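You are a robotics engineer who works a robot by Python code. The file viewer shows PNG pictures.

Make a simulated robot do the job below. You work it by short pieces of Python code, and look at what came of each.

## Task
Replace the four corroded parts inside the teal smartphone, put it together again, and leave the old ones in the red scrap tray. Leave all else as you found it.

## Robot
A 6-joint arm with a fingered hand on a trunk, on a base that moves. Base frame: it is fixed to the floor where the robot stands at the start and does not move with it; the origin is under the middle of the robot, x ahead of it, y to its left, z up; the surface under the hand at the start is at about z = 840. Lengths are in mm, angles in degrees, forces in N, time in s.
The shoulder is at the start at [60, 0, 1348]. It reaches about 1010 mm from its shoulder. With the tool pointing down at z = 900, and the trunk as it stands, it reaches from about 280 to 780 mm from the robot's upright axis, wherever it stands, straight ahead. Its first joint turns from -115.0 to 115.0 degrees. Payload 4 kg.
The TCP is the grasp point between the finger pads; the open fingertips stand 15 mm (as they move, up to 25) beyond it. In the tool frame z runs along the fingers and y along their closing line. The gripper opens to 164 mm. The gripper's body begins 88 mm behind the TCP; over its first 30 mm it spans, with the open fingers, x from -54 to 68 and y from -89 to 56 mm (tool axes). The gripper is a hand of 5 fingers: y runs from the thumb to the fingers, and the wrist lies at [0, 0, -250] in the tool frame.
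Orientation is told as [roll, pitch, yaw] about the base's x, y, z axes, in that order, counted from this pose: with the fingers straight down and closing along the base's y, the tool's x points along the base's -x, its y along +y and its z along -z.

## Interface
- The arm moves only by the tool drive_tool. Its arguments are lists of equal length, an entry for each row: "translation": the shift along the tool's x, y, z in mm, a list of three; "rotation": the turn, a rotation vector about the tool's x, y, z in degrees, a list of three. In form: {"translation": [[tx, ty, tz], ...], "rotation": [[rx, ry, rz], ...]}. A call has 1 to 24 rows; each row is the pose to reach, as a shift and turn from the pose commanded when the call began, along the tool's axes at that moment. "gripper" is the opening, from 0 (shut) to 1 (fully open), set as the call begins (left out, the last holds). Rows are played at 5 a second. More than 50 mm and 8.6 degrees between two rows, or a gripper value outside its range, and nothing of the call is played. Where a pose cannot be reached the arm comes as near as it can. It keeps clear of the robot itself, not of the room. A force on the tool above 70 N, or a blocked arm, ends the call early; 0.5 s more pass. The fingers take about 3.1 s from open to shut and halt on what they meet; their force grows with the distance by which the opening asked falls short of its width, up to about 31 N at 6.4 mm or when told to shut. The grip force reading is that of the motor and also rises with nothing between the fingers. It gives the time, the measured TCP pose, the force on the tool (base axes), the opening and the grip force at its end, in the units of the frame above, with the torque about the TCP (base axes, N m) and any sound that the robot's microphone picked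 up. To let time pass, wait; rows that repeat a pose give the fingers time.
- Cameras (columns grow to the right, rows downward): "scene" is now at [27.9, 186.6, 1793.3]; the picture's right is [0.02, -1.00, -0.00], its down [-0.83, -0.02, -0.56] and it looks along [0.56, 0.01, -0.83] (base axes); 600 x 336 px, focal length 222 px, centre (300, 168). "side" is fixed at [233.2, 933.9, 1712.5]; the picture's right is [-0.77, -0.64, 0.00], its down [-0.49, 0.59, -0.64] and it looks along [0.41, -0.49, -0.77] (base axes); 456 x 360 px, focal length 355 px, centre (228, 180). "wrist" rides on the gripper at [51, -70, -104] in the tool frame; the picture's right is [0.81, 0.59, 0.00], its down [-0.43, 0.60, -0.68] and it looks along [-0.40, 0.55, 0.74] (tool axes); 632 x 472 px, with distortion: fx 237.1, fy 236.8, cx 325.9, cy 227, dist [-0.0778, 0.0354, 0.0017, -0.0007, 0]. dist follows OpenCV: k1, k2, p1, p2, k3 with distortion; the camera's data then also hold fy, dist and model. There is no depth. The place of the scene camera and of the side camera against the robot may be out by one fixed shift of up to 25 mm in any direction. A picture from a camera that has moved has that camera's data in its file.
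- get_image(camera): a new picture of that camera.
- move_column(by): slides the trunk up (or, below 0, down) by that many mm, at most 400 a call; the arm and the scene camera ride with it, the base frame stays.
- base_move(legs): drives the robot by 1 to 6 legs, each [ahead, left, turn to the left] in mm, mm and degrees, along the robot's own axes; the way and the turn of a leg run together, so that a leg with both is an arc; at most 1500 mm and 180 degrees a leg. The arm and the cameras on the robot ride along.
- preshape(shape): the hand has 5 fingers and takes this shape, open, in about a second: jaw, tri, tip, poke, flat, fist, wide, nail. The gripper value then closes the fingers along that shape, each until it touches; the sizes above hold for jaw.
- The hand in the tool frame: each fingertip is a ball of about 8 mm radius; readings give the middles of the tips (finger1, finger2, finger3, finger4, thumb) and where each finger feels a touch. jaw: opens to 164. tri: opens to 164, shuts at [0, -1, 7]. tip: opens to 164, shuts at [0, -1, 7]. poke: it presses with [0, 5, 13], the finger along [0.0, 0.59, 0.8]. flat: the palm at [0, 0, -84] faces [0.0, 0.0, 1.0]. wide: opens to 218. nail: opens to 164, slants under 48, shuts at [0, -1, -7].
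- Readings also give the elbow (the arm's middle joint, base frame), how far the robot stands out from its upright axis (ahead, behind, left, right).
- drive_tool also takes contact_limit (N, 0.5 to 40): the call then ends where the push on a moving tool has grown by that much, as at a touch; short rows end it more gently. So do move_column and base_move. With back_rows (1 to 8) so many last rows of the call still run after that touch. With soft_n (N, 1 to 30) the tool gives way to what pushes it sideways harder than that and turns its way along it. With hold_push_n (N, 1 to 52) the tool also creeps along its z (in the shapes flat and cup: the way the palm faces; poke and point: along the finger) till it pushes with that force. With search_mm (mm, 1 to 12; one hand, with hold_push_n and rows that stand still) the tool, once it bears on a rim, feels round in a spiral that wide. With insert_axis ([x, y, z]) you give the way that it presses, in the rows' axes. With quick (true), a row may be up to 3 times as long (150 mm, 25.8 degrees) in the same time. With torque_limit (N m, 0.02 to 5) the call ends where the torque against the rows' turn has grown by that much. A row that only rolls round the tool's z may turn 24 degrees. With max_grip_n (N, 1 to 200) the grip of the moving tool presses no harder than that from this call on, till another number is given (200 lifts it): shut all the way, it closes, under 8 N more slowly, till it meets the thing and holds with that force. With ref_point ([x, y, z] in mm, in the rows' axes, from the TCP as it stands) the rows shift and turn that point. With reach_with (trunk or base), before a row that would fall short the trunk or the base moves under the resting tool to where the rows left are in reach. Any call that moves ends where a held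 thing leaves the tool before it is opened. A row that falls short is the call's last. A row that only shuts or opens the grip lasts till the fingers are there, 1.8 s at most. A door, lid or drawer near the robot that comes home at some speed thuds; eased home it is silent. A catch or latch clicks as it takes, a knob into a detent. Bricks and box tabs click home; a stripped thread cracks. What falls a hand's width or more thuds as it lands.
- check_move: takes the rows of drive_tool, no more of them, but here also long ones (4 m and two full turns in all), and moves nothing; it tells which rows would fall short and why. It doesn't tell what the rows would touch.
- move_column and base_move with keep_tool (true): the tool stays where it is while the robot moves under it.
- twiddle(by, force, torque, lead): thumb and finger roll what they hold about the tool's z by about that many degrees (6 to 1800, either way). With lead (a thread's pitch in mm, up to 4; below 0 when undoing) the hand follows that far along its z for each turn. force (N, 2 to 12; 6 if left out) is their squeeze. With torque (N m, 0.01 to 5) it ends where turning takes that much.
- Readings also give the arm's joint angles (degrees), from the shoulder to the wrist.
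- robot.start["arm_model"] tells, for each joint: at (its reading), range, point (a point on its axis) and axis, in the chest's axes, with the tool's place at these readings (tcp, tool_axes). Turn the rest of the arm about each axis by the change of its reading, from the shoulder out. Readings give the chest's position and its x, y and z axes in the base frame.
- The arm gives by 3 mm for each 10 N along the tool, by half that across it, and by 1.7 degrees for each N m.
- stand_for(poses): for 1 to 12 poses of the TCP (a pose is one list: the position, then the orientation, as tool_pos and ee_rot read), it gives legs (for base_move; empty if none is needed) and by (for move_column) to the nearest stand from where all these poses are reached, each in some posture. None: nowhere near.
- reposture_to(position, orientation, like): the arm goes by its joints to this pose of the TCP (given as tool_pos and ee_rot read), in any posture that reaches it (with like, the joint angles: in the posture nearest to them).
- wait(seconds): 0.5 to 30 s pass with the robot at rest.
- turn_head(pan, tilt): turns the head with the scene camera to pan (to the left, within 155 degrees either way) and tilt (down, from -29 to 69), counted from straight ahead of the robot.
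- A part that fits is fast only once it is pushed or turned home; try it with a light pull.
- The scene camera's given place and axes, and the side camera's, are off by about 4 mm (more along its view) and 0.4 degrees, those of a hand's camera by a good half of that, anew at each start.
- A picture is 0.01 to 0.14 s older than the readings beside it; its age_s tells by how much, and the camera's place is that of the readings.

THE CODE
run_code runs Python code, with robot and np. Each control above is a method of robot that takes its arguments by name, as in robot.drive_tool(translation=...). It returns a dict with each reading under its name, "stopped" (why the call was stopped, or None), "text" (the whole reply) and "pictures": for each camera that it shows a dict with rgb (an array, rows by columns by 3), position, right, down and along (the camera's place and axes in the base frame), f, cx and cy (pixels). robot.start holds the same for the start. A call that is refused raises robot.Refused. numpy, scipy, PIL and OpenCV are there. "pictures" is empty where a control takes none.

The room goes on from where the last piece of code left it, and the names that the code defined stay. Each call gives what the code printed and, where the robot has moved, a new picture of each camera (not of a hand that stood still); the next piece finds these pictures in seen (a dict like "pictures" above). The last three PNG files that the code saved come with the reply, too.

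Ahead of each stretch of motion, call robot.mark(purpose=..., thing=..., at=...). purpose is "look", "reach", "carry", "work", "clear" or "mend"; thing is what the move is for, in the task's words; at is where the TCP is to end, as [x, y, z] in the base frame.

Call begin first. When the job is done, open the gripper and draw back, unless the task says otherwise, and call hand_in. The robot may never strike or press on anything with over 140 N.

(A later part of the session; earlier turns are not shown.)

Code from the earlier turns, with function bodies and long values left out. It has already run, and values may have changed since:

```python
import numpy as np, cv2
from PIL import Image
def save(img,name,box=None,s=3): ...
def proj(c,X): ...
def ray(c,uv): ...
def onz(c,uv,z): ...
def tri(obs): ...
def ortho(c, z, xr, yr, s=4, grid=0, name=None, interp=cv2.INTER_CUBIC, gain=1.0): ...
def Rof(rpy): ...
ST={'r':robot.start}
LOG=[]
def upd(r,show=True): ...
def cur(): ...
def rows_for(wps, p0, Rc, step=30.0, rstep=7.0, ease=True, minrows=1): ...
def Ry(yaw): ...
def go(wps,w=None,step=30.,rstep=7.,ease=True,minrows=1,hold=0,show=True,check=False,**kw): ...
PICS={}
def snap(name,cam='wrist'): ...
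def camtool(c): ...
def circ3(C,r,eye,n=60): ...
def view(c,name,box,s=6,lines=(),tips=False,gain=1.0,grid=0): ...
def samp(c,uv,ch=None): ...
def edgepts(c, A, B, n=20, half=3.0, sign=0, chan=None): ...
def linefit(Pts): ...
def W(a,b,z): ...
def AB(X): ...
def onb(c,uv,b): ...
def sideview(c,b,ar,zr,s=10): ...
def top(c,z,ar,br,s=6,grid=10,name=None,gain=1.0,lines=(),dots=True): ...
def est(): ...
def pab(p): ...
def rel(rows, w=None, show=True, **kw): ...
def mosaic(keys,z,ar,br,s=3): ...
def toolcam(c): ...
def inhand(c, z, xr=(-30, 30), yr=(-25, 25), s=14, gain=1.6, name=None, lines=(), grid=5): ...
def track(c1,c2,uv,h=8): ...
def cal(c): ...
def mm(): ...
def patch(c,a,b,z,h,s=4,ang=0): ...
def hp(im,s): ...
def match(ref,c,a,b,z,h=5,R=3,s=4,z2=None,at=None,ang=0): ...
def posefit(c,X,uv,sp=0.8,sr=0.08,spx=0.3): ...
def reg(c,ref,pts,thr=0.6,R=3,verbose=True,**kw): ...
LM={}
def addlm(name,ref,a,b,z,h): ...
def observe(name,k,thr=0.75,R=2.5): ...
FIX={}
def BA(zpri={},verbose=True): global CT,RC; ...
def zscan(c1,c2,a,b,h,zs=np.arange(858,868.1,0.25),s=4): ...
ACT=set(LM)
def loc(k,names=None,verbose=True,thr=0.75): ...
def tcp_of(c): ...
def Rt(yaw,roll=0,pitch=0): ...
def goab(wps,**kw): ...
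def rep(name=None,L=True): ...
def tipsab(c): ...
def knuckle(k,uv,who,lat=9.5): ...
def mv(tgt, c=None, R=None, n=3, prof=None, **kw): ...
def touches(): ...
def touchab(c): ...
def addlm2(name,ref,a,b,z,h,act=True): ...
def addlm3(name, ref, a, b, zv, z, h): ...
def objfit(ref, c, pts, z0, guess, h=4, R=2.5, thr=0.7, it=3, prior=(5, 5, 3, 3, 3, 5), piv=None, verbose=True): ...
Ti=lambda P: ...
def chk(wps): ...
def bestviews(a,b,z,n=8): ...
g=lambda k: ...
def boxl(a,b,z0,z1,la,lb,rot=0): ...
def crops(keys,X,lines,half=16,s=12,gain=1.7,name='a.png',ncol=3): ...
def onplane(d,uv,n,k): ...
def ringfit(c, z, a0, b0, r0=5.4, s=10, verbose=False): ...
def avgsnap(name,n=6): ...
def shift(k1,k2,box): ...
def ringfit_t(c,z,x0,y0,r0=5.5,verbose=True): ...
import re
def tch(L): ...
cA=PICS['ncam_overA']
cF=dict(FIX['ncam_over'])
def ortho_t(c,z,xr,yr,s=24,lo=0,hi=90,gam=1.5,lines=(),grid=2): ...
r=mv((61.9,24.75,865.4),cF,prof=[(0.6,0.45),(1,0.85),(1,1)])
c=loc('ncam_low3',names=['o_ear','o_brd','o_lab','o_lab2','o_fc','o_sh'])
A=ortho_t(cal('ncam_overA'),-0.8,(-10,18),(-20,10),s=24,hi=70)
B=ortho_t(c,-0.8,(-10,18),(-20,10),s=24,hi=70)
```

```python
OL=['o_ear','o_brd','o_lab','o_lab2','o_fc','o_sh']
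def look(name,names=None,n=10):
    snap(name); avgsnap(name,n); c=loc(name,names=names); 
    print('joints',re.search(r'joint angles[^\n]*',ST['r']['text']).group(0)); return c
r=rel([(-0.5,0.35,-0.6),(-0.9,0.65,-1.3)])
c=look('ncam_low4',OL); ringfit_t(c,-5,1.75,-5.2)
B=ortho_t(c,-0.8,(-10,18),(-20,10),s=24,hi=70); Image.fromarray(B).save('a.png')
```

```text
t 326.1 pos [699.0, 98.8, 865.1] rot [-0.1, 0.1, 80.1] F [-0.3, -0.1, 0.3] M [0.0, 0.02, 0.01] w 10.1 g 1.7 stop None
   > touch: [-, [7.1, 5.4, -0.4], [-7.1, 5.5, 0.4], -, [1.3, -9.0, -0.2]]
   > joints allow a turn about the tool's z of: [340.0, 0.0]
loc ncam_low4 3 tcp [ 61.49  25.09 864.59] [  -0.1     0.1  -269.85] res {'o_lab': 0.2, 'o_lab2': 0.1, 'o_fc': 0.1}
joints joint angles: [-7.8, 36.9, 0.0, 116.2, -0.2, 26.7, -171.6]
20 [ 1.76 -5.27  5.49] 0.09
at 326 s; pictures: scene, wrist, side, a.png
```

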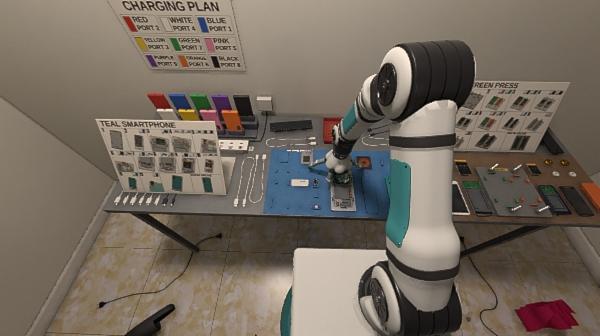

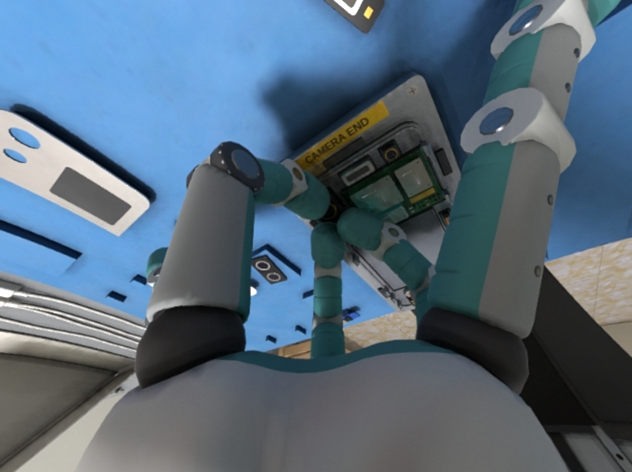

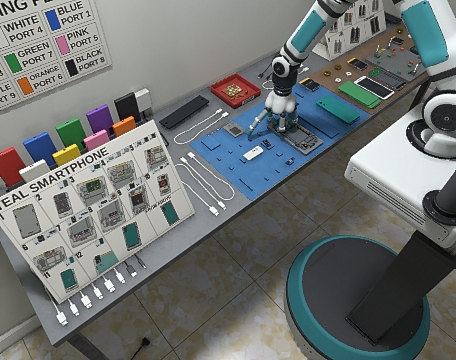

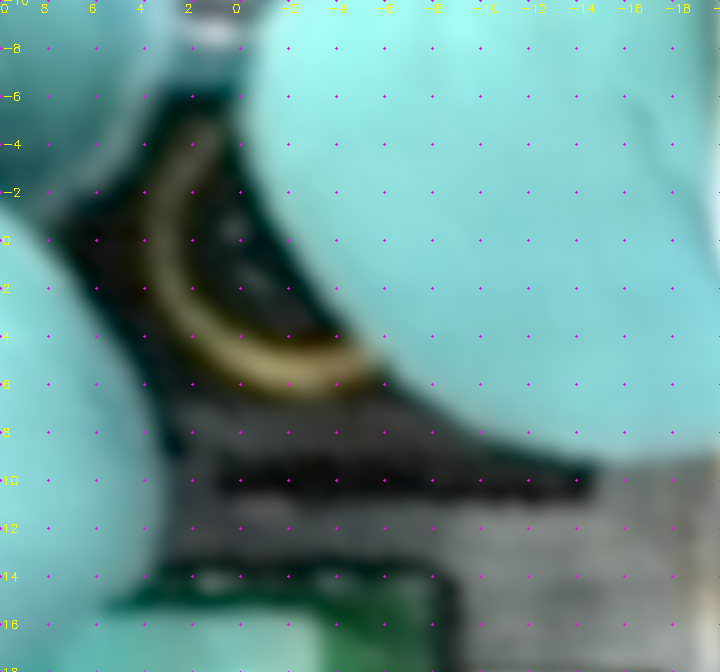

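```python
def loc2(k,names=None,thr=0.72,verbose=True,sp=1.5):
    c0=cal(k); d=c0
    for R in (4.5,1.5):
        X=[];U=[];N=[]
        for n in (names or sorted(ACT)):
            L=LM[n]; ref=FIX.get(L['ref']) or cal(L['ref']); Xw=W(*L['X']); u=proj(d,Xw)
            if not(8<u[0]<624 and 8<u[1]<464): continue
            P=onz(ref,L['obs'][L['ref']],L['X'][2])[0]; a,b=AB(P)
            m=match(ref,d,a,b,L['X'][2],L['h'],R)
            if m is not None and m[2]>thr: X.append(Xw); U.append(proj(d,W(m[0],m[1],L['X'][2]))); N.append(n)
        if len(X)<2: print('loc2: too few',N); FIX[k]=d; return d
        d,x,e=posefit(c0,X,U,sp=sp,sr=0.05,spx=0.2)
    FIX[k]=d
    if verbose: print('loc',k,len(X),'tcp',*tcp_of(d),'read',pab(np.array(c0['tool_pos'])),'res',dict(zip(N,np.linalg.norm(e,axis=1).round(1).tolist())))
    return d
def look(name,names=None,n=10):
    avgsnap(name,n); return loc2(name,names=names)
for k in ['ncam_low3','ncam_low4']: c=loc2(k,OL)
for k in ['ncam_over','ncam_low3','ncam_low4']:
    f=FIX[k]; loc2(k); FIX[k]=f
for L in LOG[-5:]: print(re.search(r'joint angles[^\n]*',L['text']).group(0),L['tool_pos'])
```

```text
loc ncam_low3 6 tcp [ 62.68  24.17 866.13] [  -0.1     0.11 -269.86] read [ 63.44  25.49 865.7 ] res {'o_ear': 0.1, 'o_brd': 0.1, 'o_lab': 0.1, 'o_lab2': 0.1, 'o_fc': 0.2, 'o_sh': 0.0}
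loc ncam_low4 6 tcp [ 61.4   25.12 864.28] [  -0.1     0.11 -269.86] read [ 60.76  25.73 865.1 ] res {'o_ear': 0.1, 'o_brd': 0.1, 'o_lab': 0.1, 'o_lab2': 0.0, 'o_fc': 0.2, 'o_sh': 0.0}
loc ncam_over 12 tcp [ 61.59  24.46 872.13] [  -0.09    0.1  -269.89] read [ 63.03  25.52 872.4 ] res {'ear': 0.8, 'lab1': 0.5, 'lab2': 1.0, 'labC': 2.2, 'o_brd': 0.0, 'o_ear': 0.0, 'o_fc': 0.1, 'o_lab': 0.1, 'o_lab2': 0.1, 'o_sh': 0.1, 'shA': 0.4, 'spkN1': 0.2}
loc ncam_low3 11 tcp [ 62.58  24.24 865.87] [  -0.09    0.12 -269.97] read [ 63.44  25.49 865.7 ] res {'ear': 0.8, 'lab1': 0.4, 'lab2': 0.9, 'o_brd': 0.1, 'o_ear': 0.0, 'o_fc': 0.1, 'o_lab': 0.2, 'o_lab2': 0.2, 'o_sh': 0.1, 'shA': 0.4, 'spkN1': 0.2}
loc ncam_low4 10 tcp [ 61.38  25.13 864.22] [  -0.09    0.11 -269.89] read [ 60.76  25.73 865.1 ] res {'ear': 0.8, 'lab1': 0.5, 'lab2': 0.9, 'o_brd': 0.1, 'o_ear': 0.1, 'o_fc': 0.2, 'o_lab': 0.1, 'o_lab2': 0.1, 'o_sh': 0.0, 'shA': 0.5}
joint angles: [17.0, 43.5, 0.0, 105.6, 0.4, 30.8, 66.8] [697.6, -115.3, 849.4]
joint angles: [3.0, 35.7, 0.0, 114.0, 0.0, 30.3, -72.4] [703.1, 11.2, 881.5]
joint angles: [-7.7, 35.8, 0.0, 116.4, -0.2, 27.7, -171.8] [701.2, 98.2, 872.4]
joint angles: [-7.6, 36.7, 0.0, 116.0, -0.2, 27.1, -171.8] [701.6, 98.1, 865.7]
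joint angles: [-7.8, 36.9, 0.0, 116.2, -0.2, 26.7, -171.6] [699.0, 98.8, 865.1]
at 326 s; pictures: none, as the robot has not moved
```

```python
r=rel([(0.45,-0.32,-0.3),(0.5,-0.35,-0.9),(0.5,-0.35,-1.5)])
c=look('ncam_low5',OL); ringfit_t(c,-5,1.75,-5.2); touchab(c); print(ST['r']['fingertips'])
B=ortho_t(c,-0.8,(-10,18),(-20,10),s=24,hi=70); Image.fromarray(B).save('a.png')
```

```text
t 327.0 pos [700.0, 98.0, 862.3] rot [-0.1, 0.1, 80.1] F [0.5, -1.0, 2.6] M [0.02, 0.01, -0.01] w 10.6 g 1.8 stop None
   > touch: [-, [6.8, 5.0, -0.2], [-4.2, 7.2, -0.2], -, [1.4, -9.3, -0.2]]
   > joints allow a turn about the tool's z of: [340.0, 0.0]
   > heard: snap
loc ncam_low5 6 tcp [ 61.71  25.04 863.69] [  -0.1     0.11 -269.87] read [ 61.89  25.11 862.3 ] res {'o_ear': 0.1, 'o_brd': 0.1, 'o_lab': 0.1, 'o_lab2': 0.0, 'o_fc': 0.3, 'o_sh': 0.0}
16 [ 1.76 -5.25  5.51] 0.06
  touch f2 [ 56.73  18.23 863.9 ] off [-1.6 -6.7  6.5]
  touch f3 [ 54.5   29.22 863.87] off [ 3.1 -2.3  7. ]
  touch th [ 71.02  23.66 863.91] off [1.1 4.5 6. ]
[[107.9, -35.3, -6.7], [8.4, 11.7, -6.7], [-7.3, 9.5, -7.2], [-106.9, -33.8, -6.6], [0.3, -13.8, -6.2]]
at 327 s; pictures: scene, wrist, side, a.png
```

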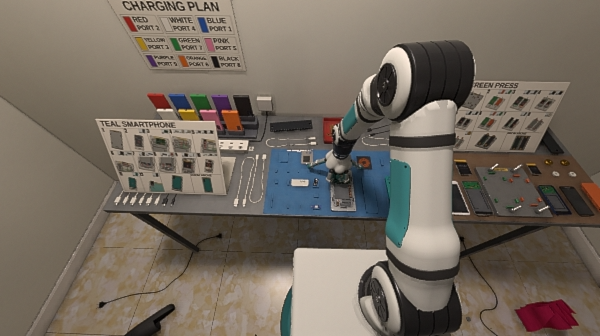

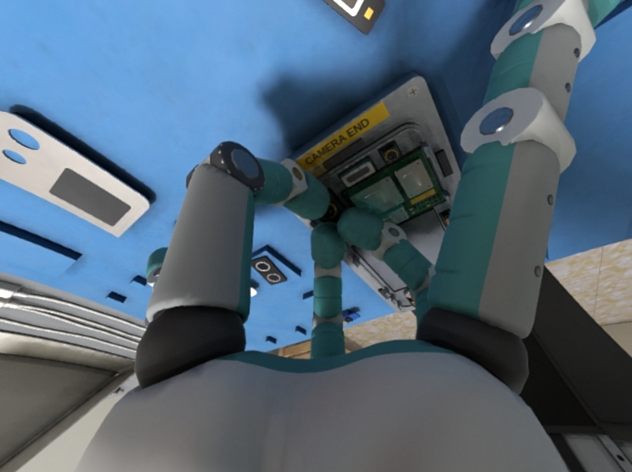

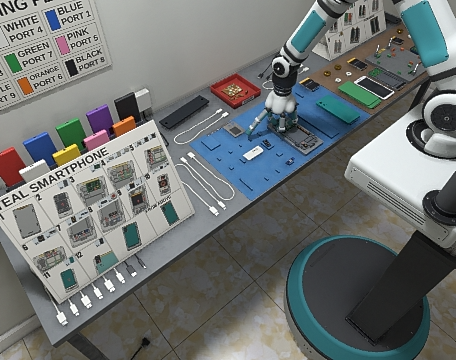

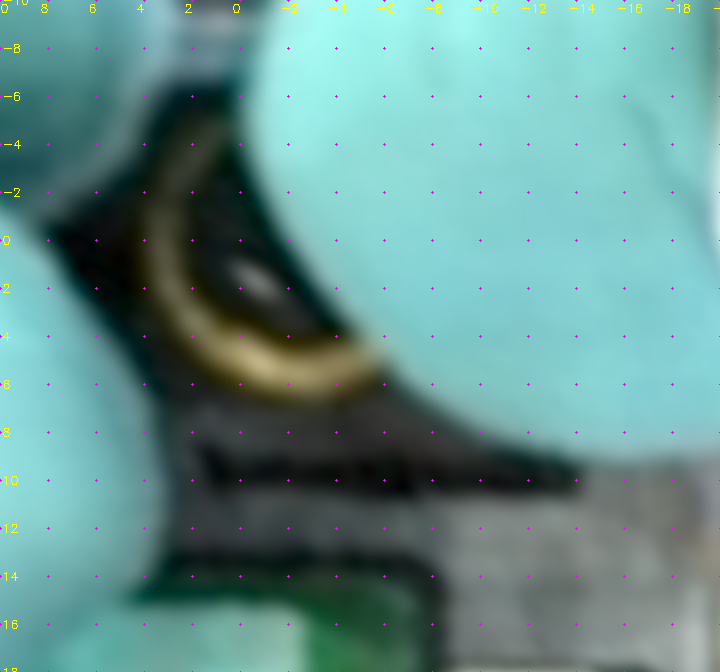

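```python
robot.mark(purpose='work',thing='new camera module (light pull check)',at=W(61.8,25,865.5).tolist())
x0=ringfit(c,864.2,63.8,25,r0=5.5,verbose=True)
r=rel([(0,0,1.2),(0,0,2.4),(0,0,3.0)])
c=look('ncam_pull',OL); touchab(c); x1=ringfit(c,864.2,63.8,25,r0=5.5,verbose=True)
B=ortho_t(c,-0.8,(-10,18),(-20,10),s=24,hi=70); Image.fromarray(B).save('a.png')
```

```text
13 [64.03 25.24  5.57] 0.08
t 327.9 pos [700.0, 99.0, 865.7] rot [-0.1, 0.1, 80.1] F [2.0, -1.2, -0.3] M [0.0, 0.01, 0.01] w 10.4 g 1.8 stop None
   > touch: [-, -, -, -, [0.5, -8.9, 1.0]]
   > joints allow a turn about the tool's z of: [340.0, 0.0]
loc ncam_pull 6 tcp [ 62.09  25.4  865.19] [  -0.1     0.11 -269.87] read [ 61.71  26.1  865.7 ] res {'o_ear': 0.1, 'o_brd': 0.2, 'o_lab': 0.1, 'o_lab2': 0.0, 'o_fc': 0.2, 'o_sh': 0.1}
  touch th [ 70.99  24.92 864.2 ] off [0.2 4.9 7.2]
10 [65.05 24.39  5.52] 0.04
at 334 s; pictures: scene, wrist, side, a.png
```

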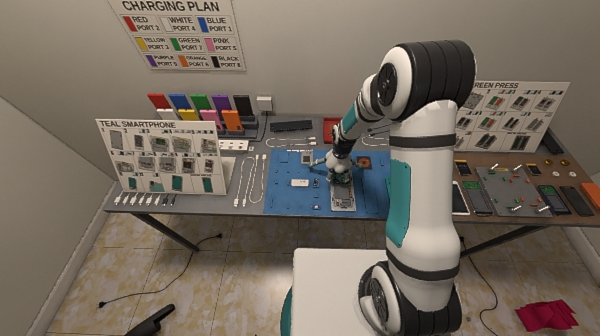

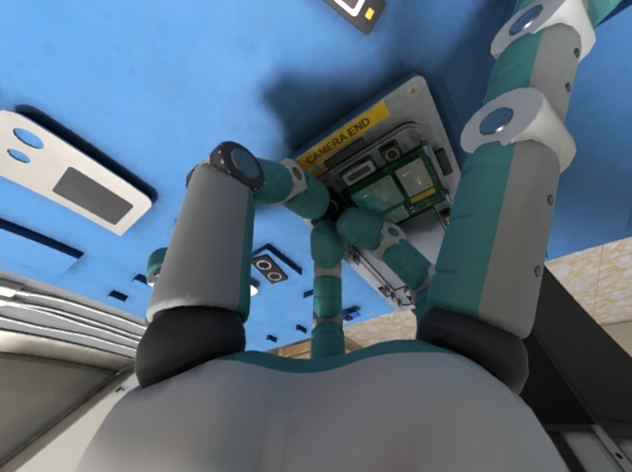

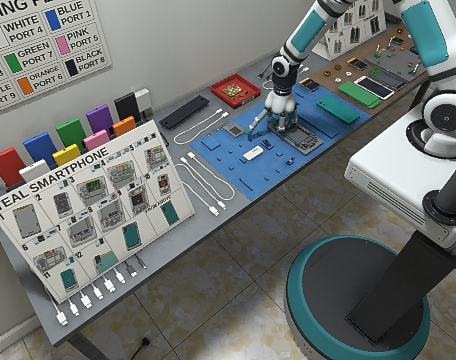

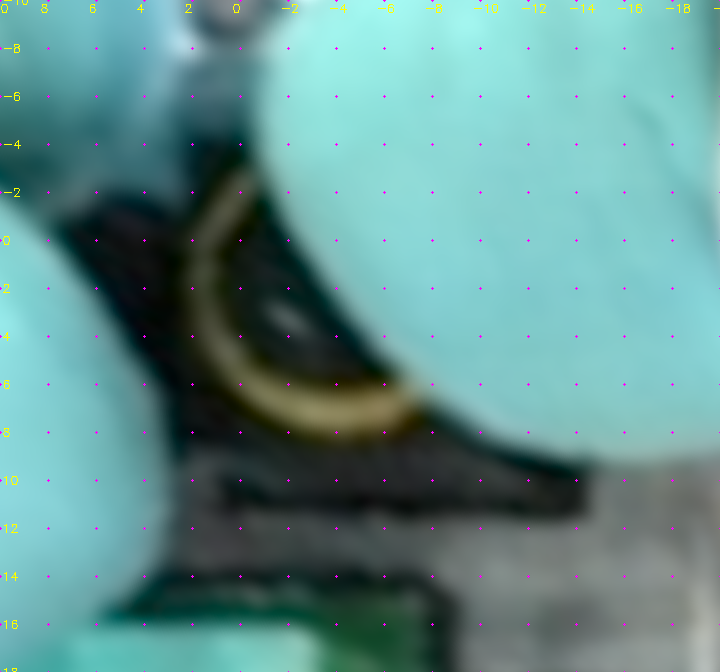

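```python
r=upd(robot.wait(seconds=0.5)); print(r['fingertips'])
c=look('ncam_pull2',OL,n=4); touchab(c); x1=ringfit(c,862.8,63.8,25,r0=5.5,verbose=True)
ims=[top(FIX[k],862.6,(48,80),(10,40),s=20,gain=2.2,grid=5,lines=[[(56.8,18),(70.8,18),(70.8,32),(56.8,32),(56.8,18)]]) for k in ['ncam_low5','ncam_pull2']]
Image.fromarray(np.hstack(ims)).save('a.png')
for L in LOG:
    if 'heard' in L['text']: print(L['time'],re.search(r'heard[^\n]*',L['text']).group(0),L['force'])
```

```text
t 336.9 pos [700.0, 98.9, 865.7] rot [-0.1, 0.1, 80.1] F [1.3, -0.8, -0.4] M [0.01, -0.01, -0.03] w 10.4 g 1.7 stop None
   > mean force: [1.92, -0.2, -0.23]
   > touch: [-, -, -, -, [1.6, -8.9, 0.8]]
[[107.9, -35.3, -6.7], [7.6, 10.3, -8.0], [-7.2, 10.4, -7.6], [-106.9, -33.8, -6.6], [0.3, -13.8, -6.2]]
loc ncam_pull2 6 tcp [ 62.08  25.39 865.18] [  -0.1     0.11 -269.87] read [ 61.73  26.   865.7 ] res {'o_ear': 0.1, 'o_brd': 0.2, 'o_lab': 0.1, 'o_lab2': 0.0, 'o_fc': 0.2, 'o_sh': 0.1}
  touch th [ 70.99  23.81 864.4 ] off [1.3 4.9 7. ]
10 [64.09 24.97  5.53] 0.05
26.7 heard: pop [-0.5, -0.9, 3.2]
45.5 heard: pop [0.0, -0.1, 0.3]
70.8 heard: pop [-0.4, -0.1, 0.1]
129.0 heard: pop [-0.1, 0.4, 0.3]
153.8 heard: pop [-0.4, 0.9, 0.3]
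182.6 heard: pop [-0.8, 0.6, -0.1]
221.6 heard: pop [0.0, -0.4, 0.4]
259.2 heard: pop [0.0, 0.1, 0.1]
279.1 heard: pop [-0.7, 1.0, -0.7]
327.0 heard: snap [0.5, -1.0, 2.6]
at 340 s; pictures: scene, wrist, side, a.png
```

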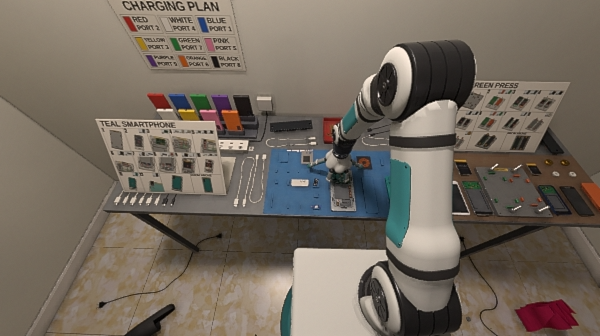

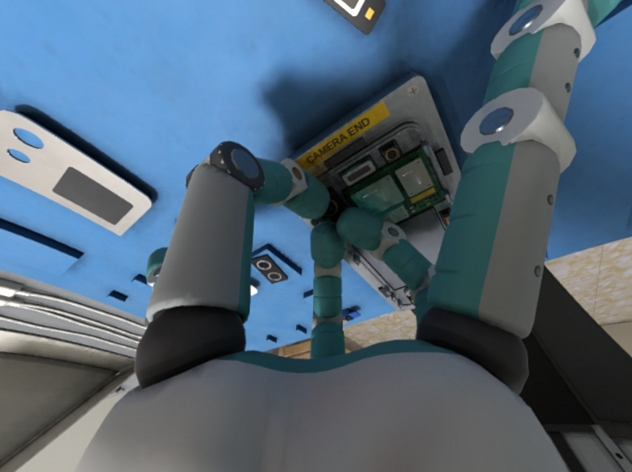

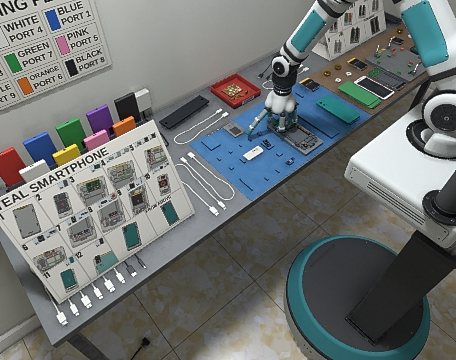

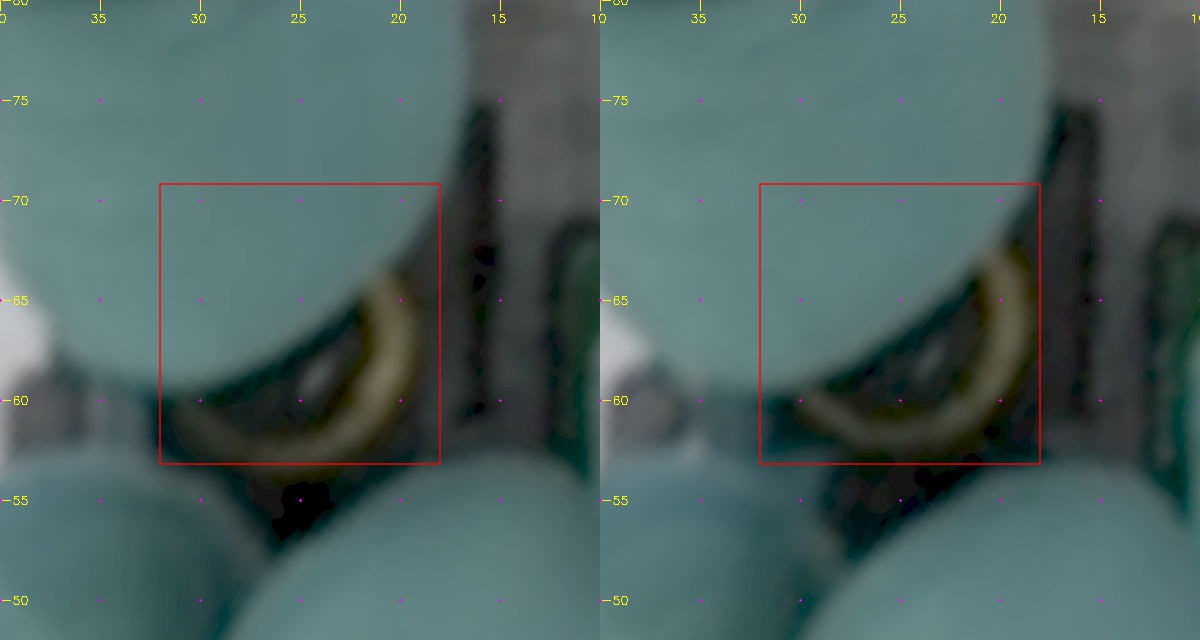

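```python
robot.mark(purpose='clear',thing='new camera module',at=W(62,25.4,870).tolist())
r=rel([(0,0,0),(0,0,1.5),(0,0,4)],w=40,max_grip_n=200)
c=look('ncam_rel',OL,n=8); x1=ringfit(c,862.8,63.8,25,r0=5.5,verbose=True); x2=ringfit(c,862.8,47.9,25,r0=4.0,verbose=True)
ims=[top(c,862.6,(36,82),(5,45),s=16,gain=2.2,grid=5,lines=[[(56.8,18),(70.8,18),(70.8,32),(56.8,32),(56.8,18)]]),top(c,858,(36,82),(5,45),s=16,gain=2.2,grid=5)]
Image.fromarray(np.hstack(ims)).save('a.png')
```

```text
t 342.2 pos [701.3, 98.6, 869.5] rot [-0.1, 0.1, 80.1] F [-0.5, 0.2, 0.1] M [-0.03, 0.0, 0.04] w 38.8 g 0.0 stop None
   > joints allow a turn about the tool's z of: [340.0, 0.0]
loc ncam_rel 6 tcp [ 61.32  25.07 869.57] [  -0.1     0.11 -269.87] read [ 63.06  25.93 869.5 ] res {'o_ear': 0.0, 'o_brd': 0.2, 'o_lab': 0.0, 'o_lab2': 0.1, 'o_fc': 0.1, 'o_sh': 0.0}
45 [63.91 25.02  5.53] 0.1
35 [48.11 24.68  3.93] 0.08
at 342 s; pictures: scene, wrist, side, a.png
```

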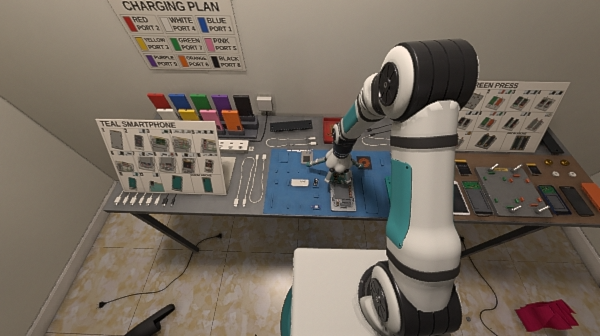

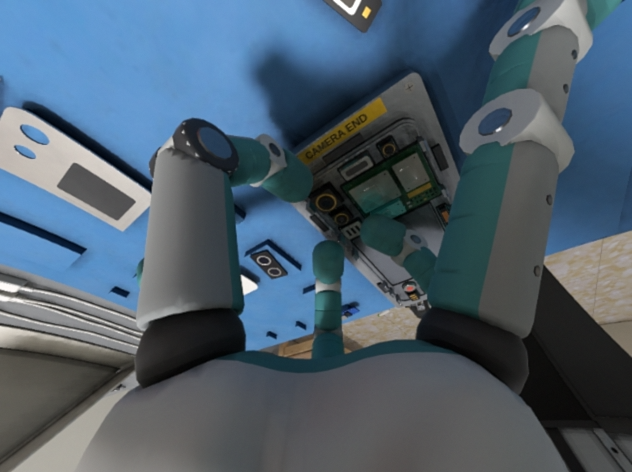

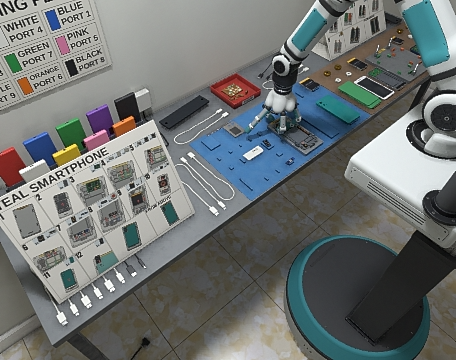

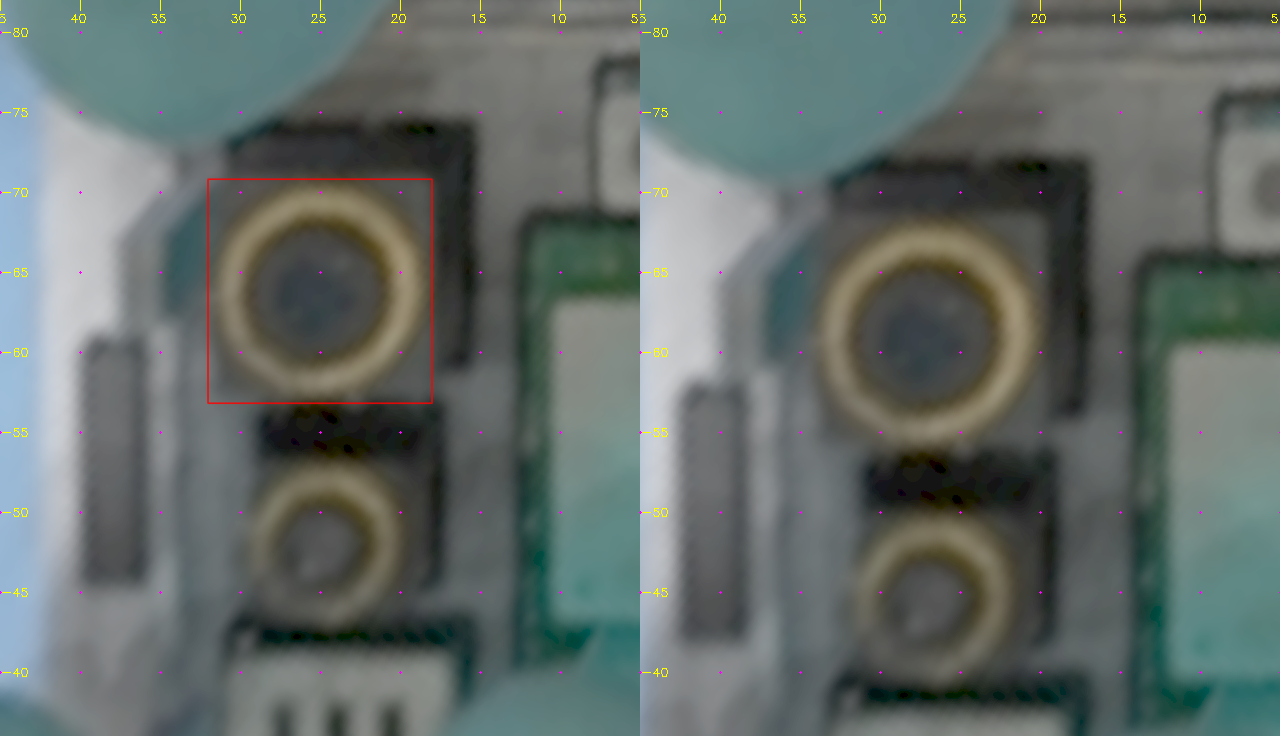

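```python
robot.mark(purpose='reach',thing='new charging board',at=W(-76.2,104.3,852).tolist())
wps=[(55,30,880,78),(-20,75,881,-15),(-72,103,874,-80),(-76.3,104.3,864,-87)]
p0,Rc=cur(); tr,ro=rows_for([(W(*w[:3]),Rt(w[3])) for w in wps],p0,Rc,30,8.4,True,1); print(len(tr))
if len(tr)>24:
    tr,ro=rows_for([(W(*w[:3]),Rt(w[3])) for w in wps],p0,Rc,30,8.4,False,1); print(len(tr))
for x in bestviews(-75,104.5,851,8): print(x)
```

```text
24
(np.float64(133.0), 'bump_overpad2', [535.0, 93.0])
(np.float64(135.0), 'bump_released', [536.0, 88.0])
(np.float64(137.0), 'bot_touch', [516.0, 37.0])
(np.float64(138.0), 'bot2_grip', [512.0, 50.0])
(np.float64(138.0), 'bot2_touch', [512.0, 49.0])
(np.float64(138.0), 'bot_grip', [517.0, 39.0])
(np.float64(140.0), 'bump_overpad', [517.0, 89.0])
(np.float64(142.0), 'bot2_above', [506.0, 51.0])
at 342 s; pictures: none, as the robot has not moved
```

```python
r=goab(wps,w=14,step=30,rstep=8.2,ease=False,hold=1)
c=look('nbrd_above')
A=top(c,850.5,(-95,-55),(75,135),s=16,gain=1.5,grid=5)
B=top(g('brd_above'),858.5,(-87,-47),(-37,23),s=16,gain=1.5,grid=5)
Image.fromarray(np.vstack([A,B])).save('a.png')
```

```text
t 347.3 pos [579.1, 199.8, 864.0] rot [0.1, 0.4, -97.2] F [0.0, 0.1, 0.0] M [0.02, -0.01, 0.02] w 13.6 g 0.1 stop None
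   > joints allow a turn about the tool's z of: [150.0, -190.0]
loc nbrd_above 3 tcp [-77.43 104.92 864.87] [  0.11   0.41 -87.16] read [-74.92 104.25 864.  ] res {'frFL': 0.4, 'o_sh': 0.2, 'shA': 0.3}
at 347 s; pictures: scene, wrist, side, a.png
```

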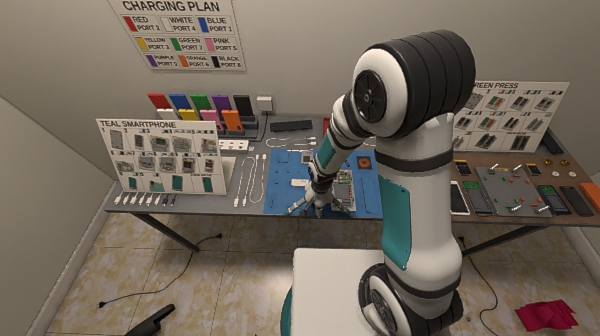

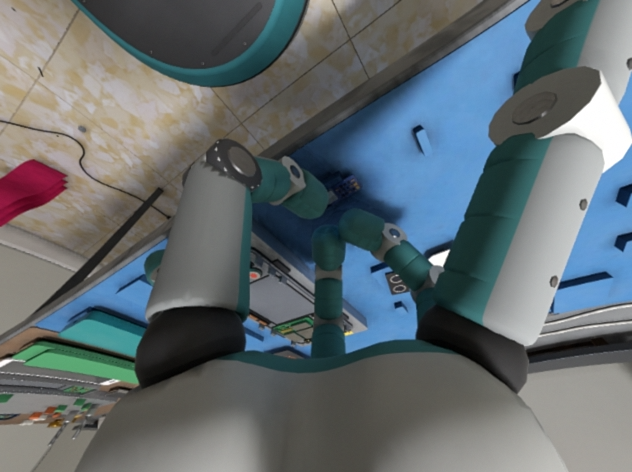

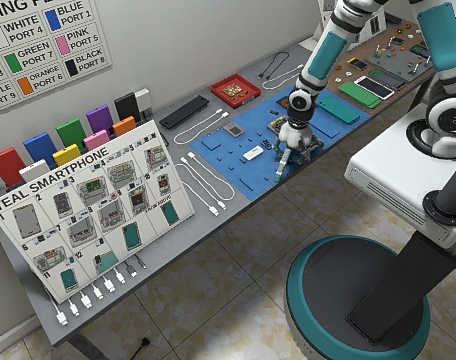

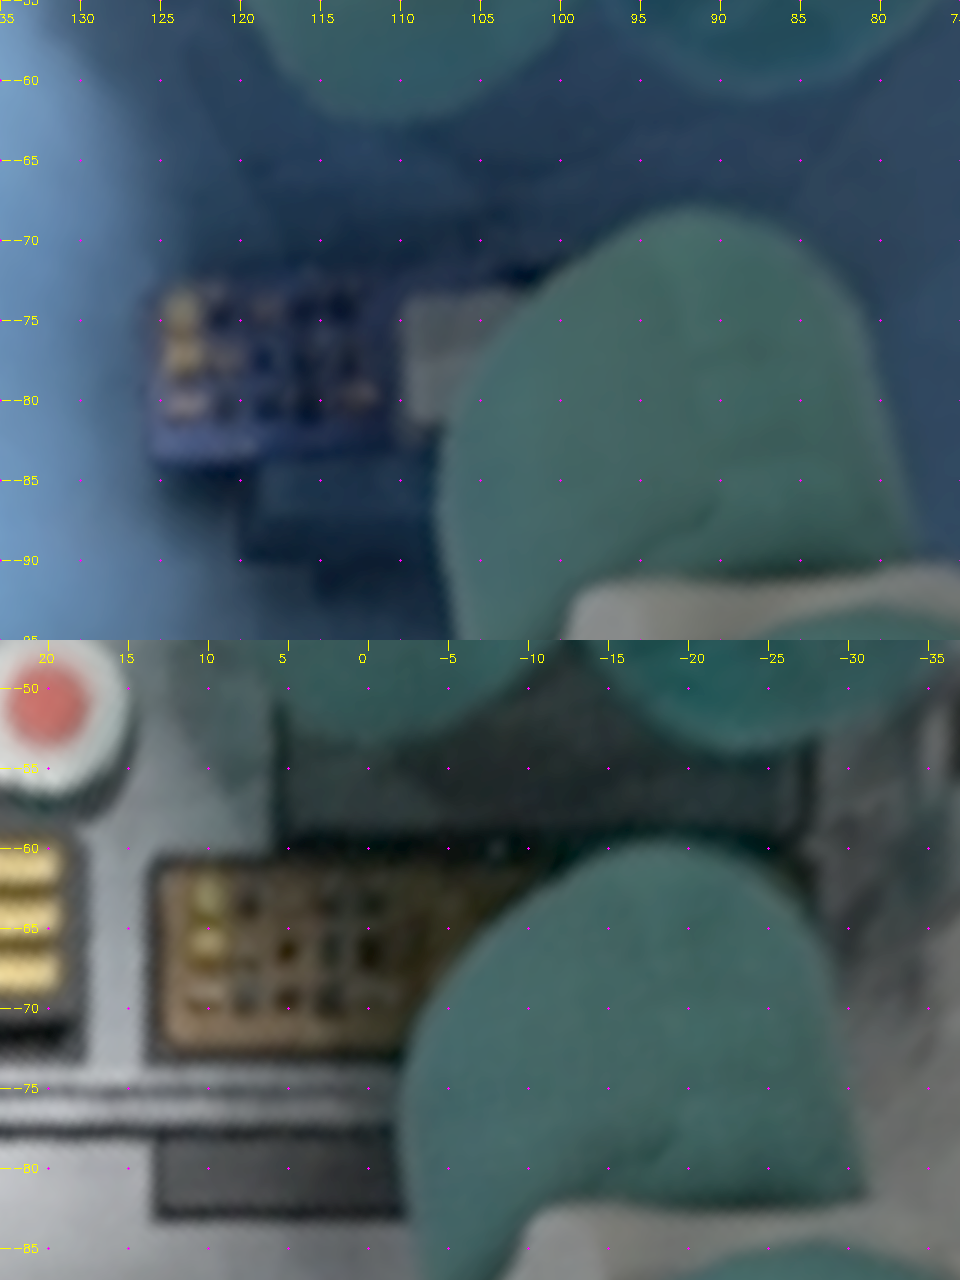

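```python
c=cal('nbrd_above')
ims=[top(x,850.5,(-90,-62),(78,132),s=13,gain=1.6,grid=5) for x in [c,g('bot2_touch'),g('brd_above'),g('bump_released'),g('spk_above'),g('in2')]]
Image.fromarray(np.vstack([np.hstack(ims[i:i+2]) for i in (0,2,4)])).save('a.png')
for k in ['nbrd_above','bot2_touch','brd_above','bump_released','spk_above','in2']: print(k,pab(g(k)['position']))
```

```text
nbrd_above [-149.45  149.89  969.11]
bot2_touch [-127.53   51.39  966.75]
brd_above [-136.41   43.56  974.81]
bump_released [-19.85  39.75 955.81]
spk_above [-118.88   31.31  977.19]
in2 [  37.86   70.41 1006.18]
at 347 s; pictures: a.png
```

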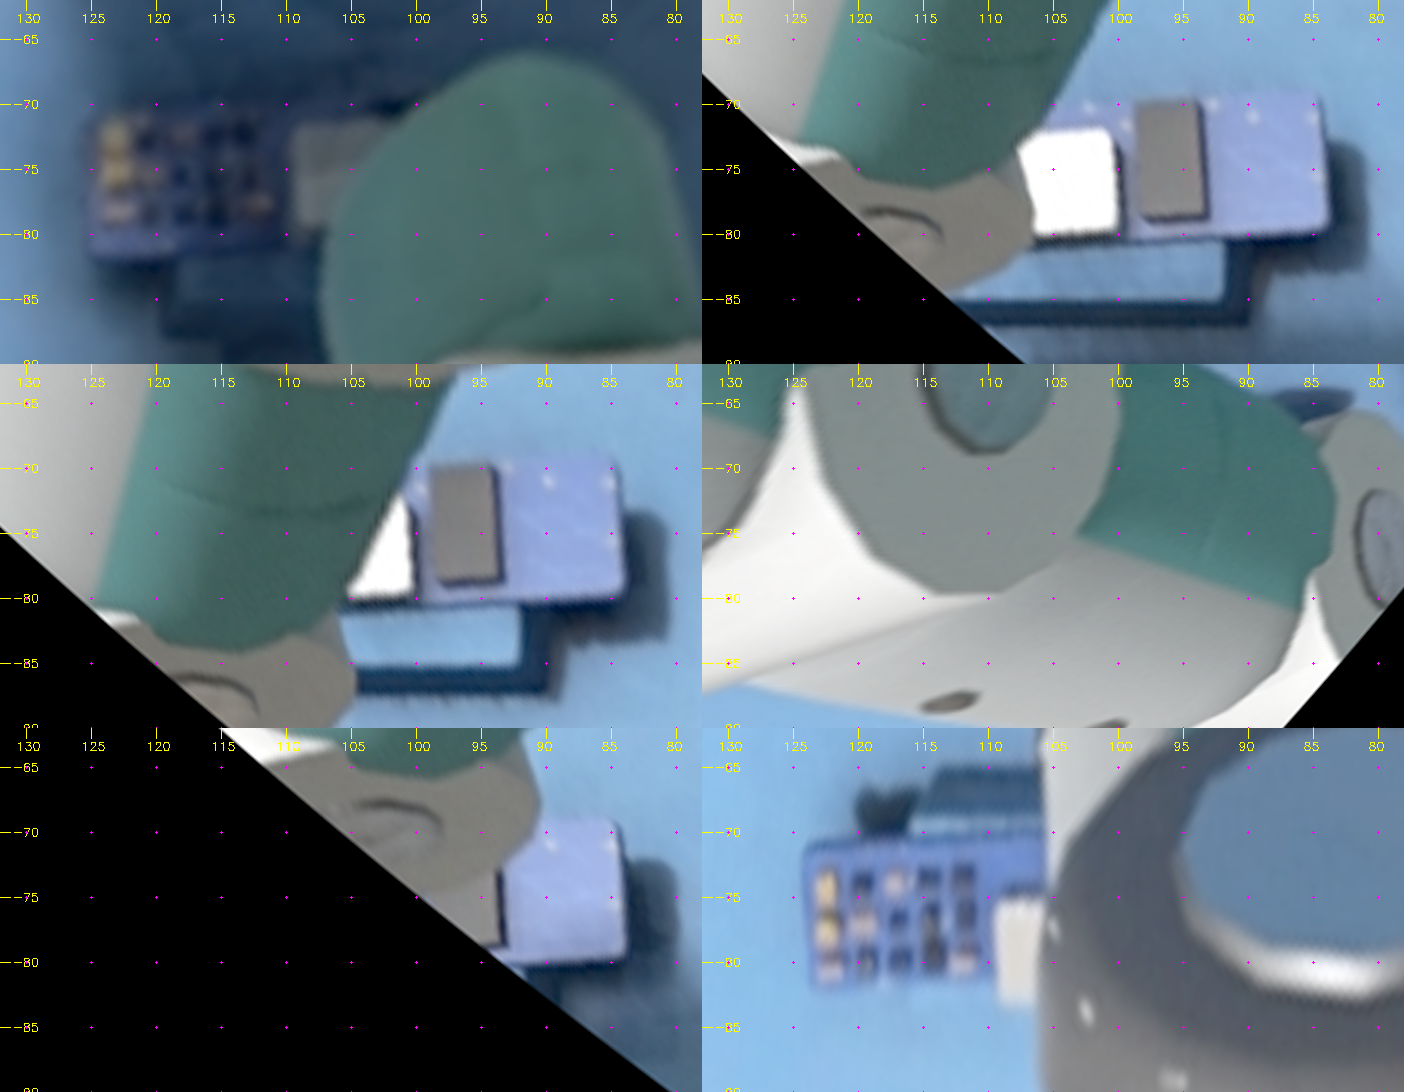

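```python
r=rel([(-0.15,0.7,-4.5),(-0.2,1.1,-9),(-0.2,1.1,-11.5),(-0.2,1.1,-12.8),(-0.2,1.1,-12.8)],contact_limit=1.5)
avgsnap('nbrd_touch',8); c=cal('nbrd_touch'); touchab(c); print(mm(),ST['r']['fingertips'])
A=ortho_t(c,-2,(-14,26),(-16,14),s=18,hi=150,gam=1.3,lines=[[(-4.5,-5.05),(4.5,-5.05),(4.5,2.45),(-4.5,2.45),(-4.5,-5.05)]])
B=ortho_t(cal('brd_touch'),-2,(-14,26),(-16,14),s=18,hi=150,gam=1.3,lines=[[(-4.5,-5.05),(4.5,-5.05),(4.5,2.45),(-4.5,2.45),(-4.5,-5.05)]])
Image.fromarray(np.hstack([A,B])).save('a.png')
```

```text
t 349.1 pos [577.4, 200.0, 851.5] rot [0.1, 0.2, -97.1] F [-0.2, -0.4, 0.5] M [-0.02, 0.01, 0.01] w 13.6 g 0.1 stop None
   > joints allow a turn about the tool's z of: [150.0, -190.0]
[-76.63 104.15 851.5 ] [[112.5, -36.9, -10.8], [8.2, 11.6, -8.3], [-8.8, 12.4, -7.6], [-109.1, -35.4, -7.4], [0.7, -14.9, -7.3]]
at 349 s; pictures: scene, wrist, side, a.png
```

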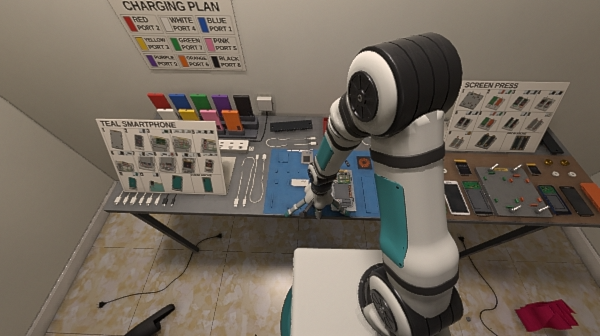

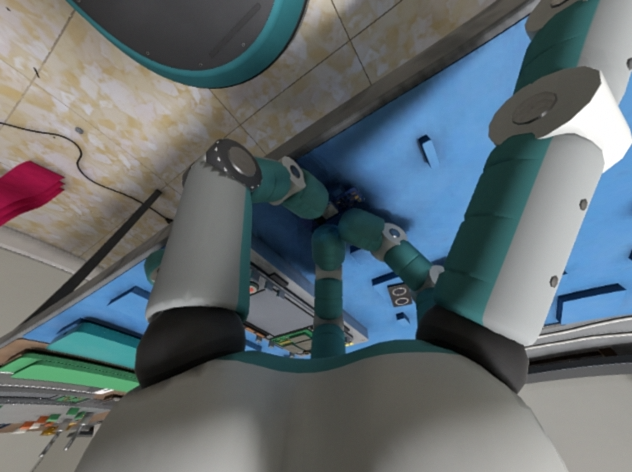

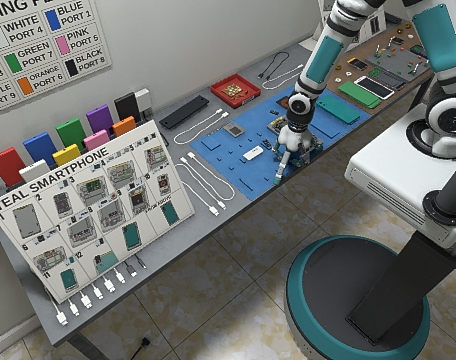

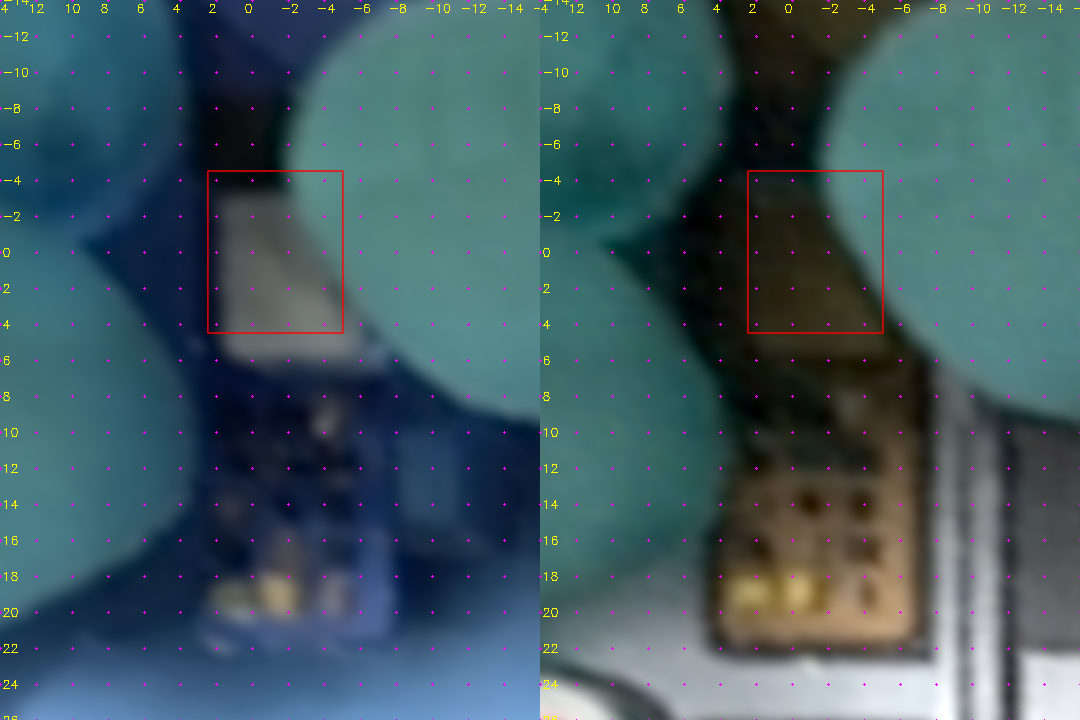

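```python
r=rel([(-0.1,0.4,-0.5),(-0.2,0.6,-0.9)]+[(-0.2,0.6,-0.9)]*4,w=0,max_grip_n=3)
avgsnap('nbrd_grip',6); c=cal('nbrd_grip'); touchab(c); print(mm(),ST['r']['fingertips'])
A=ortho_t(c,-2,(-14,26),(-16,14),s=18,hi=150,gam=1.3,lines=[[(-4.5,-5.05),(4.5,-5.05),(4.5,2.45),(-4.5,2.45),(-4.5,-5.05)]])
B=ortho_t(cal('brd_grip'),-2,(-14,26),(-16,14),s=18,hi=150,gam=1.3,lines=[[(-4.5,-5.05),(4.5,-5.05),(4.5,2.45),(-4.5,2.45),(-4.5,-5.05)]])
Image.fromarray(np.hstack([A,B])).save('a.png')
```

```text
t 350.9 pos [576.2, 200.3, 850.7] rot [0.1, 0.2, -97.1] F [-0.2, 0.4, 1.8] M [-0.02, 0.02, -0.04] w 8.4 g 2.2 stop None
   > mean force: [0.64, 0.19, 1.66]
   > touch: [-, [5.1, 4.8, -2.0], [-5.7, 6.0, -3.3], -, [1.0, -6.9, -0.4]]
   > joints allow a turn about the tool's z of: [150.0, -190.0]
  touch f2 [-73.34 109.57 852.73] off [-1.4 -4.9  5. ]
  touch f3 [-71.59  98.84 853.99] off [ 1.3 -4.1  3.8]
  touch th [-84.81 104.88 851.09] off [1.2 6.  7.9]
[-77.87 104.24 850.7 ] [[101.5, -33.0, -2.5], [6.5, 9.7, -7.0], [-7.0, 10.1, -7.1], [-102.1, -34.0, -1.9], [-0.2, -12.9, -8.3]]
at 351 s; pictures: scene, wrist, side, a.png
```

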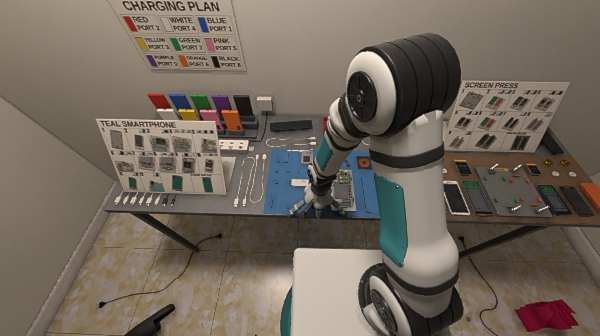

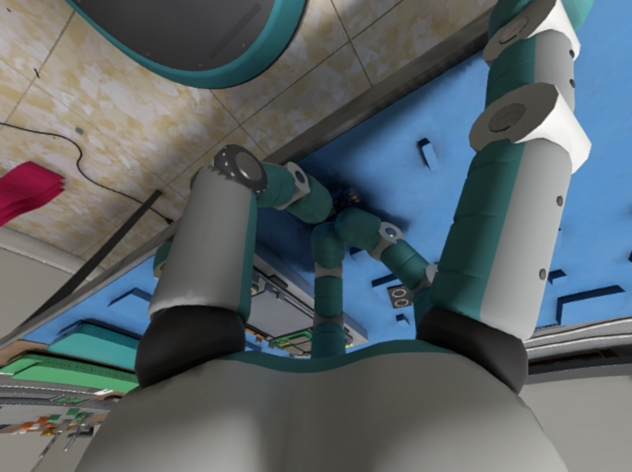

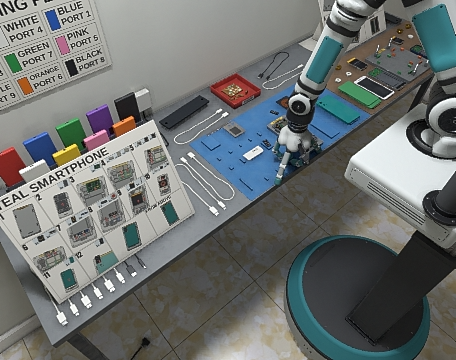

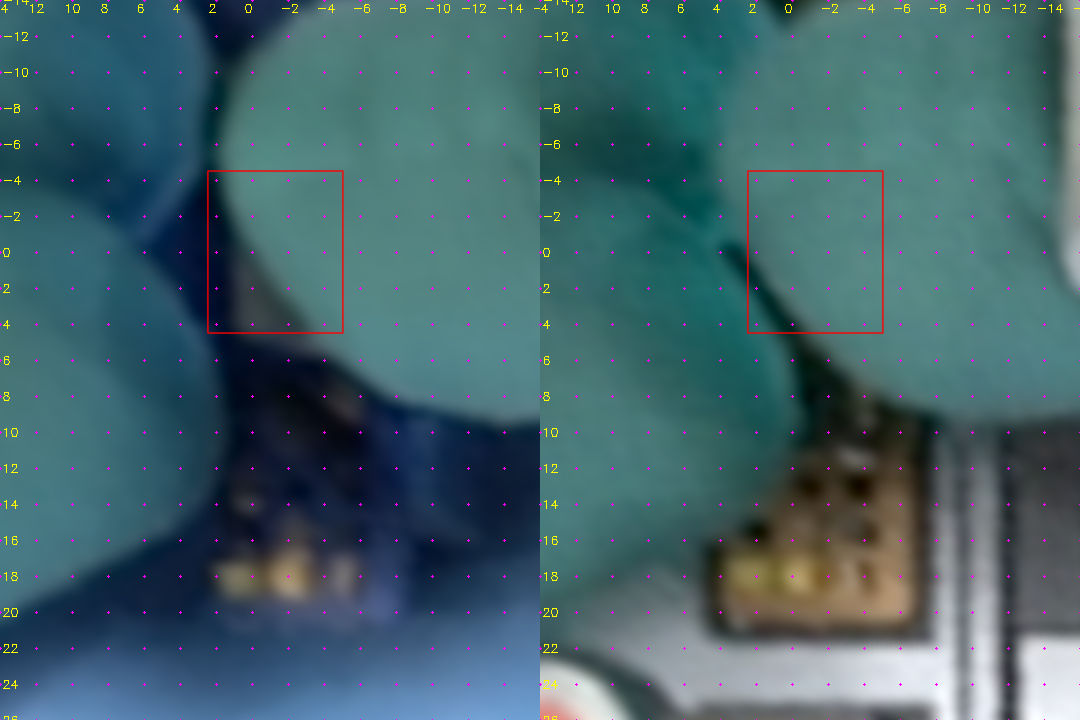

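```python
robot.mark(purpose='mend',thing='new charging board (nails onto the USB socket)',at=W(-78.3,104.3,851.6).tolist())
r=rel([(0,0,0),(-0.5,0,0.6),(-1.0,0,1.2)],w=12.5,max_grip_n=200)
r=rel([(0,0,0)]*6,w=0,max_grip_n=3)
avgsnap('nbrd_grip2',6); c=cal('nbrd_grip2'); touchab(c); print(mm(),ST['r']['fingertips'])
A=ortho_t(c,-2,(-14,26),(-16,14),s=18,hi=150,gam=1.3)
B=ortho_t(cal('brd_grip'),-2,(-14,26),(-16,14),s=18,hi=150,gam=1.3)
Image.fromarray(np.hstack([A,B])).save('a.png')
```

```text
t 352.0 pos [575.0, 202.6, 850.5] rot [0.1, 0.2, -97.1] F [-0.2, 0.5, -0.8] M [-0.02, 0.02, 0.01] w 12.7 g 0.0 stop None
   > joints allow a turn about the tool's z of: [150.0, -190.0]
t 353.8 pos [575.3, 202.5, 850.9] rot [0.1, 0.2, -97.1] F [0.5, 0.1, 0.7] M [0.0, 0.0, -0.03] w 8.0 g 3.0 stop None
   > mean force: [0.55, -0.32, 1.44]
   > touch: [-, [5.0, 5.1, -2.3], [-5.5, 5.2, -2.0], -, [-1.1, -6.8, -0.4]]
   > joints allow a turn about the tool's z of: [150.0, -190.0]
  touch f2 [-74.3  111.5  853.23] off [-1.2 -4.5  4.5]
  touch f3 [-73.66 101.02 852.89] off [ 1.2 -4.9  5. ]
  touch th [-85.87 104.8  851.28] off [-1.3  5.   6.4]
[-79.14 106.25 850.9 ] [[102.4, -32.7, -2.5], [6.2, 9.6, -6.8], [-6.7, 10.1, -7.0], [-107.0, -35.3, -5.6], [0.2, -11.8, -6.8]]
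at 354 s; pictures: scene, wrist, side, a.png
```

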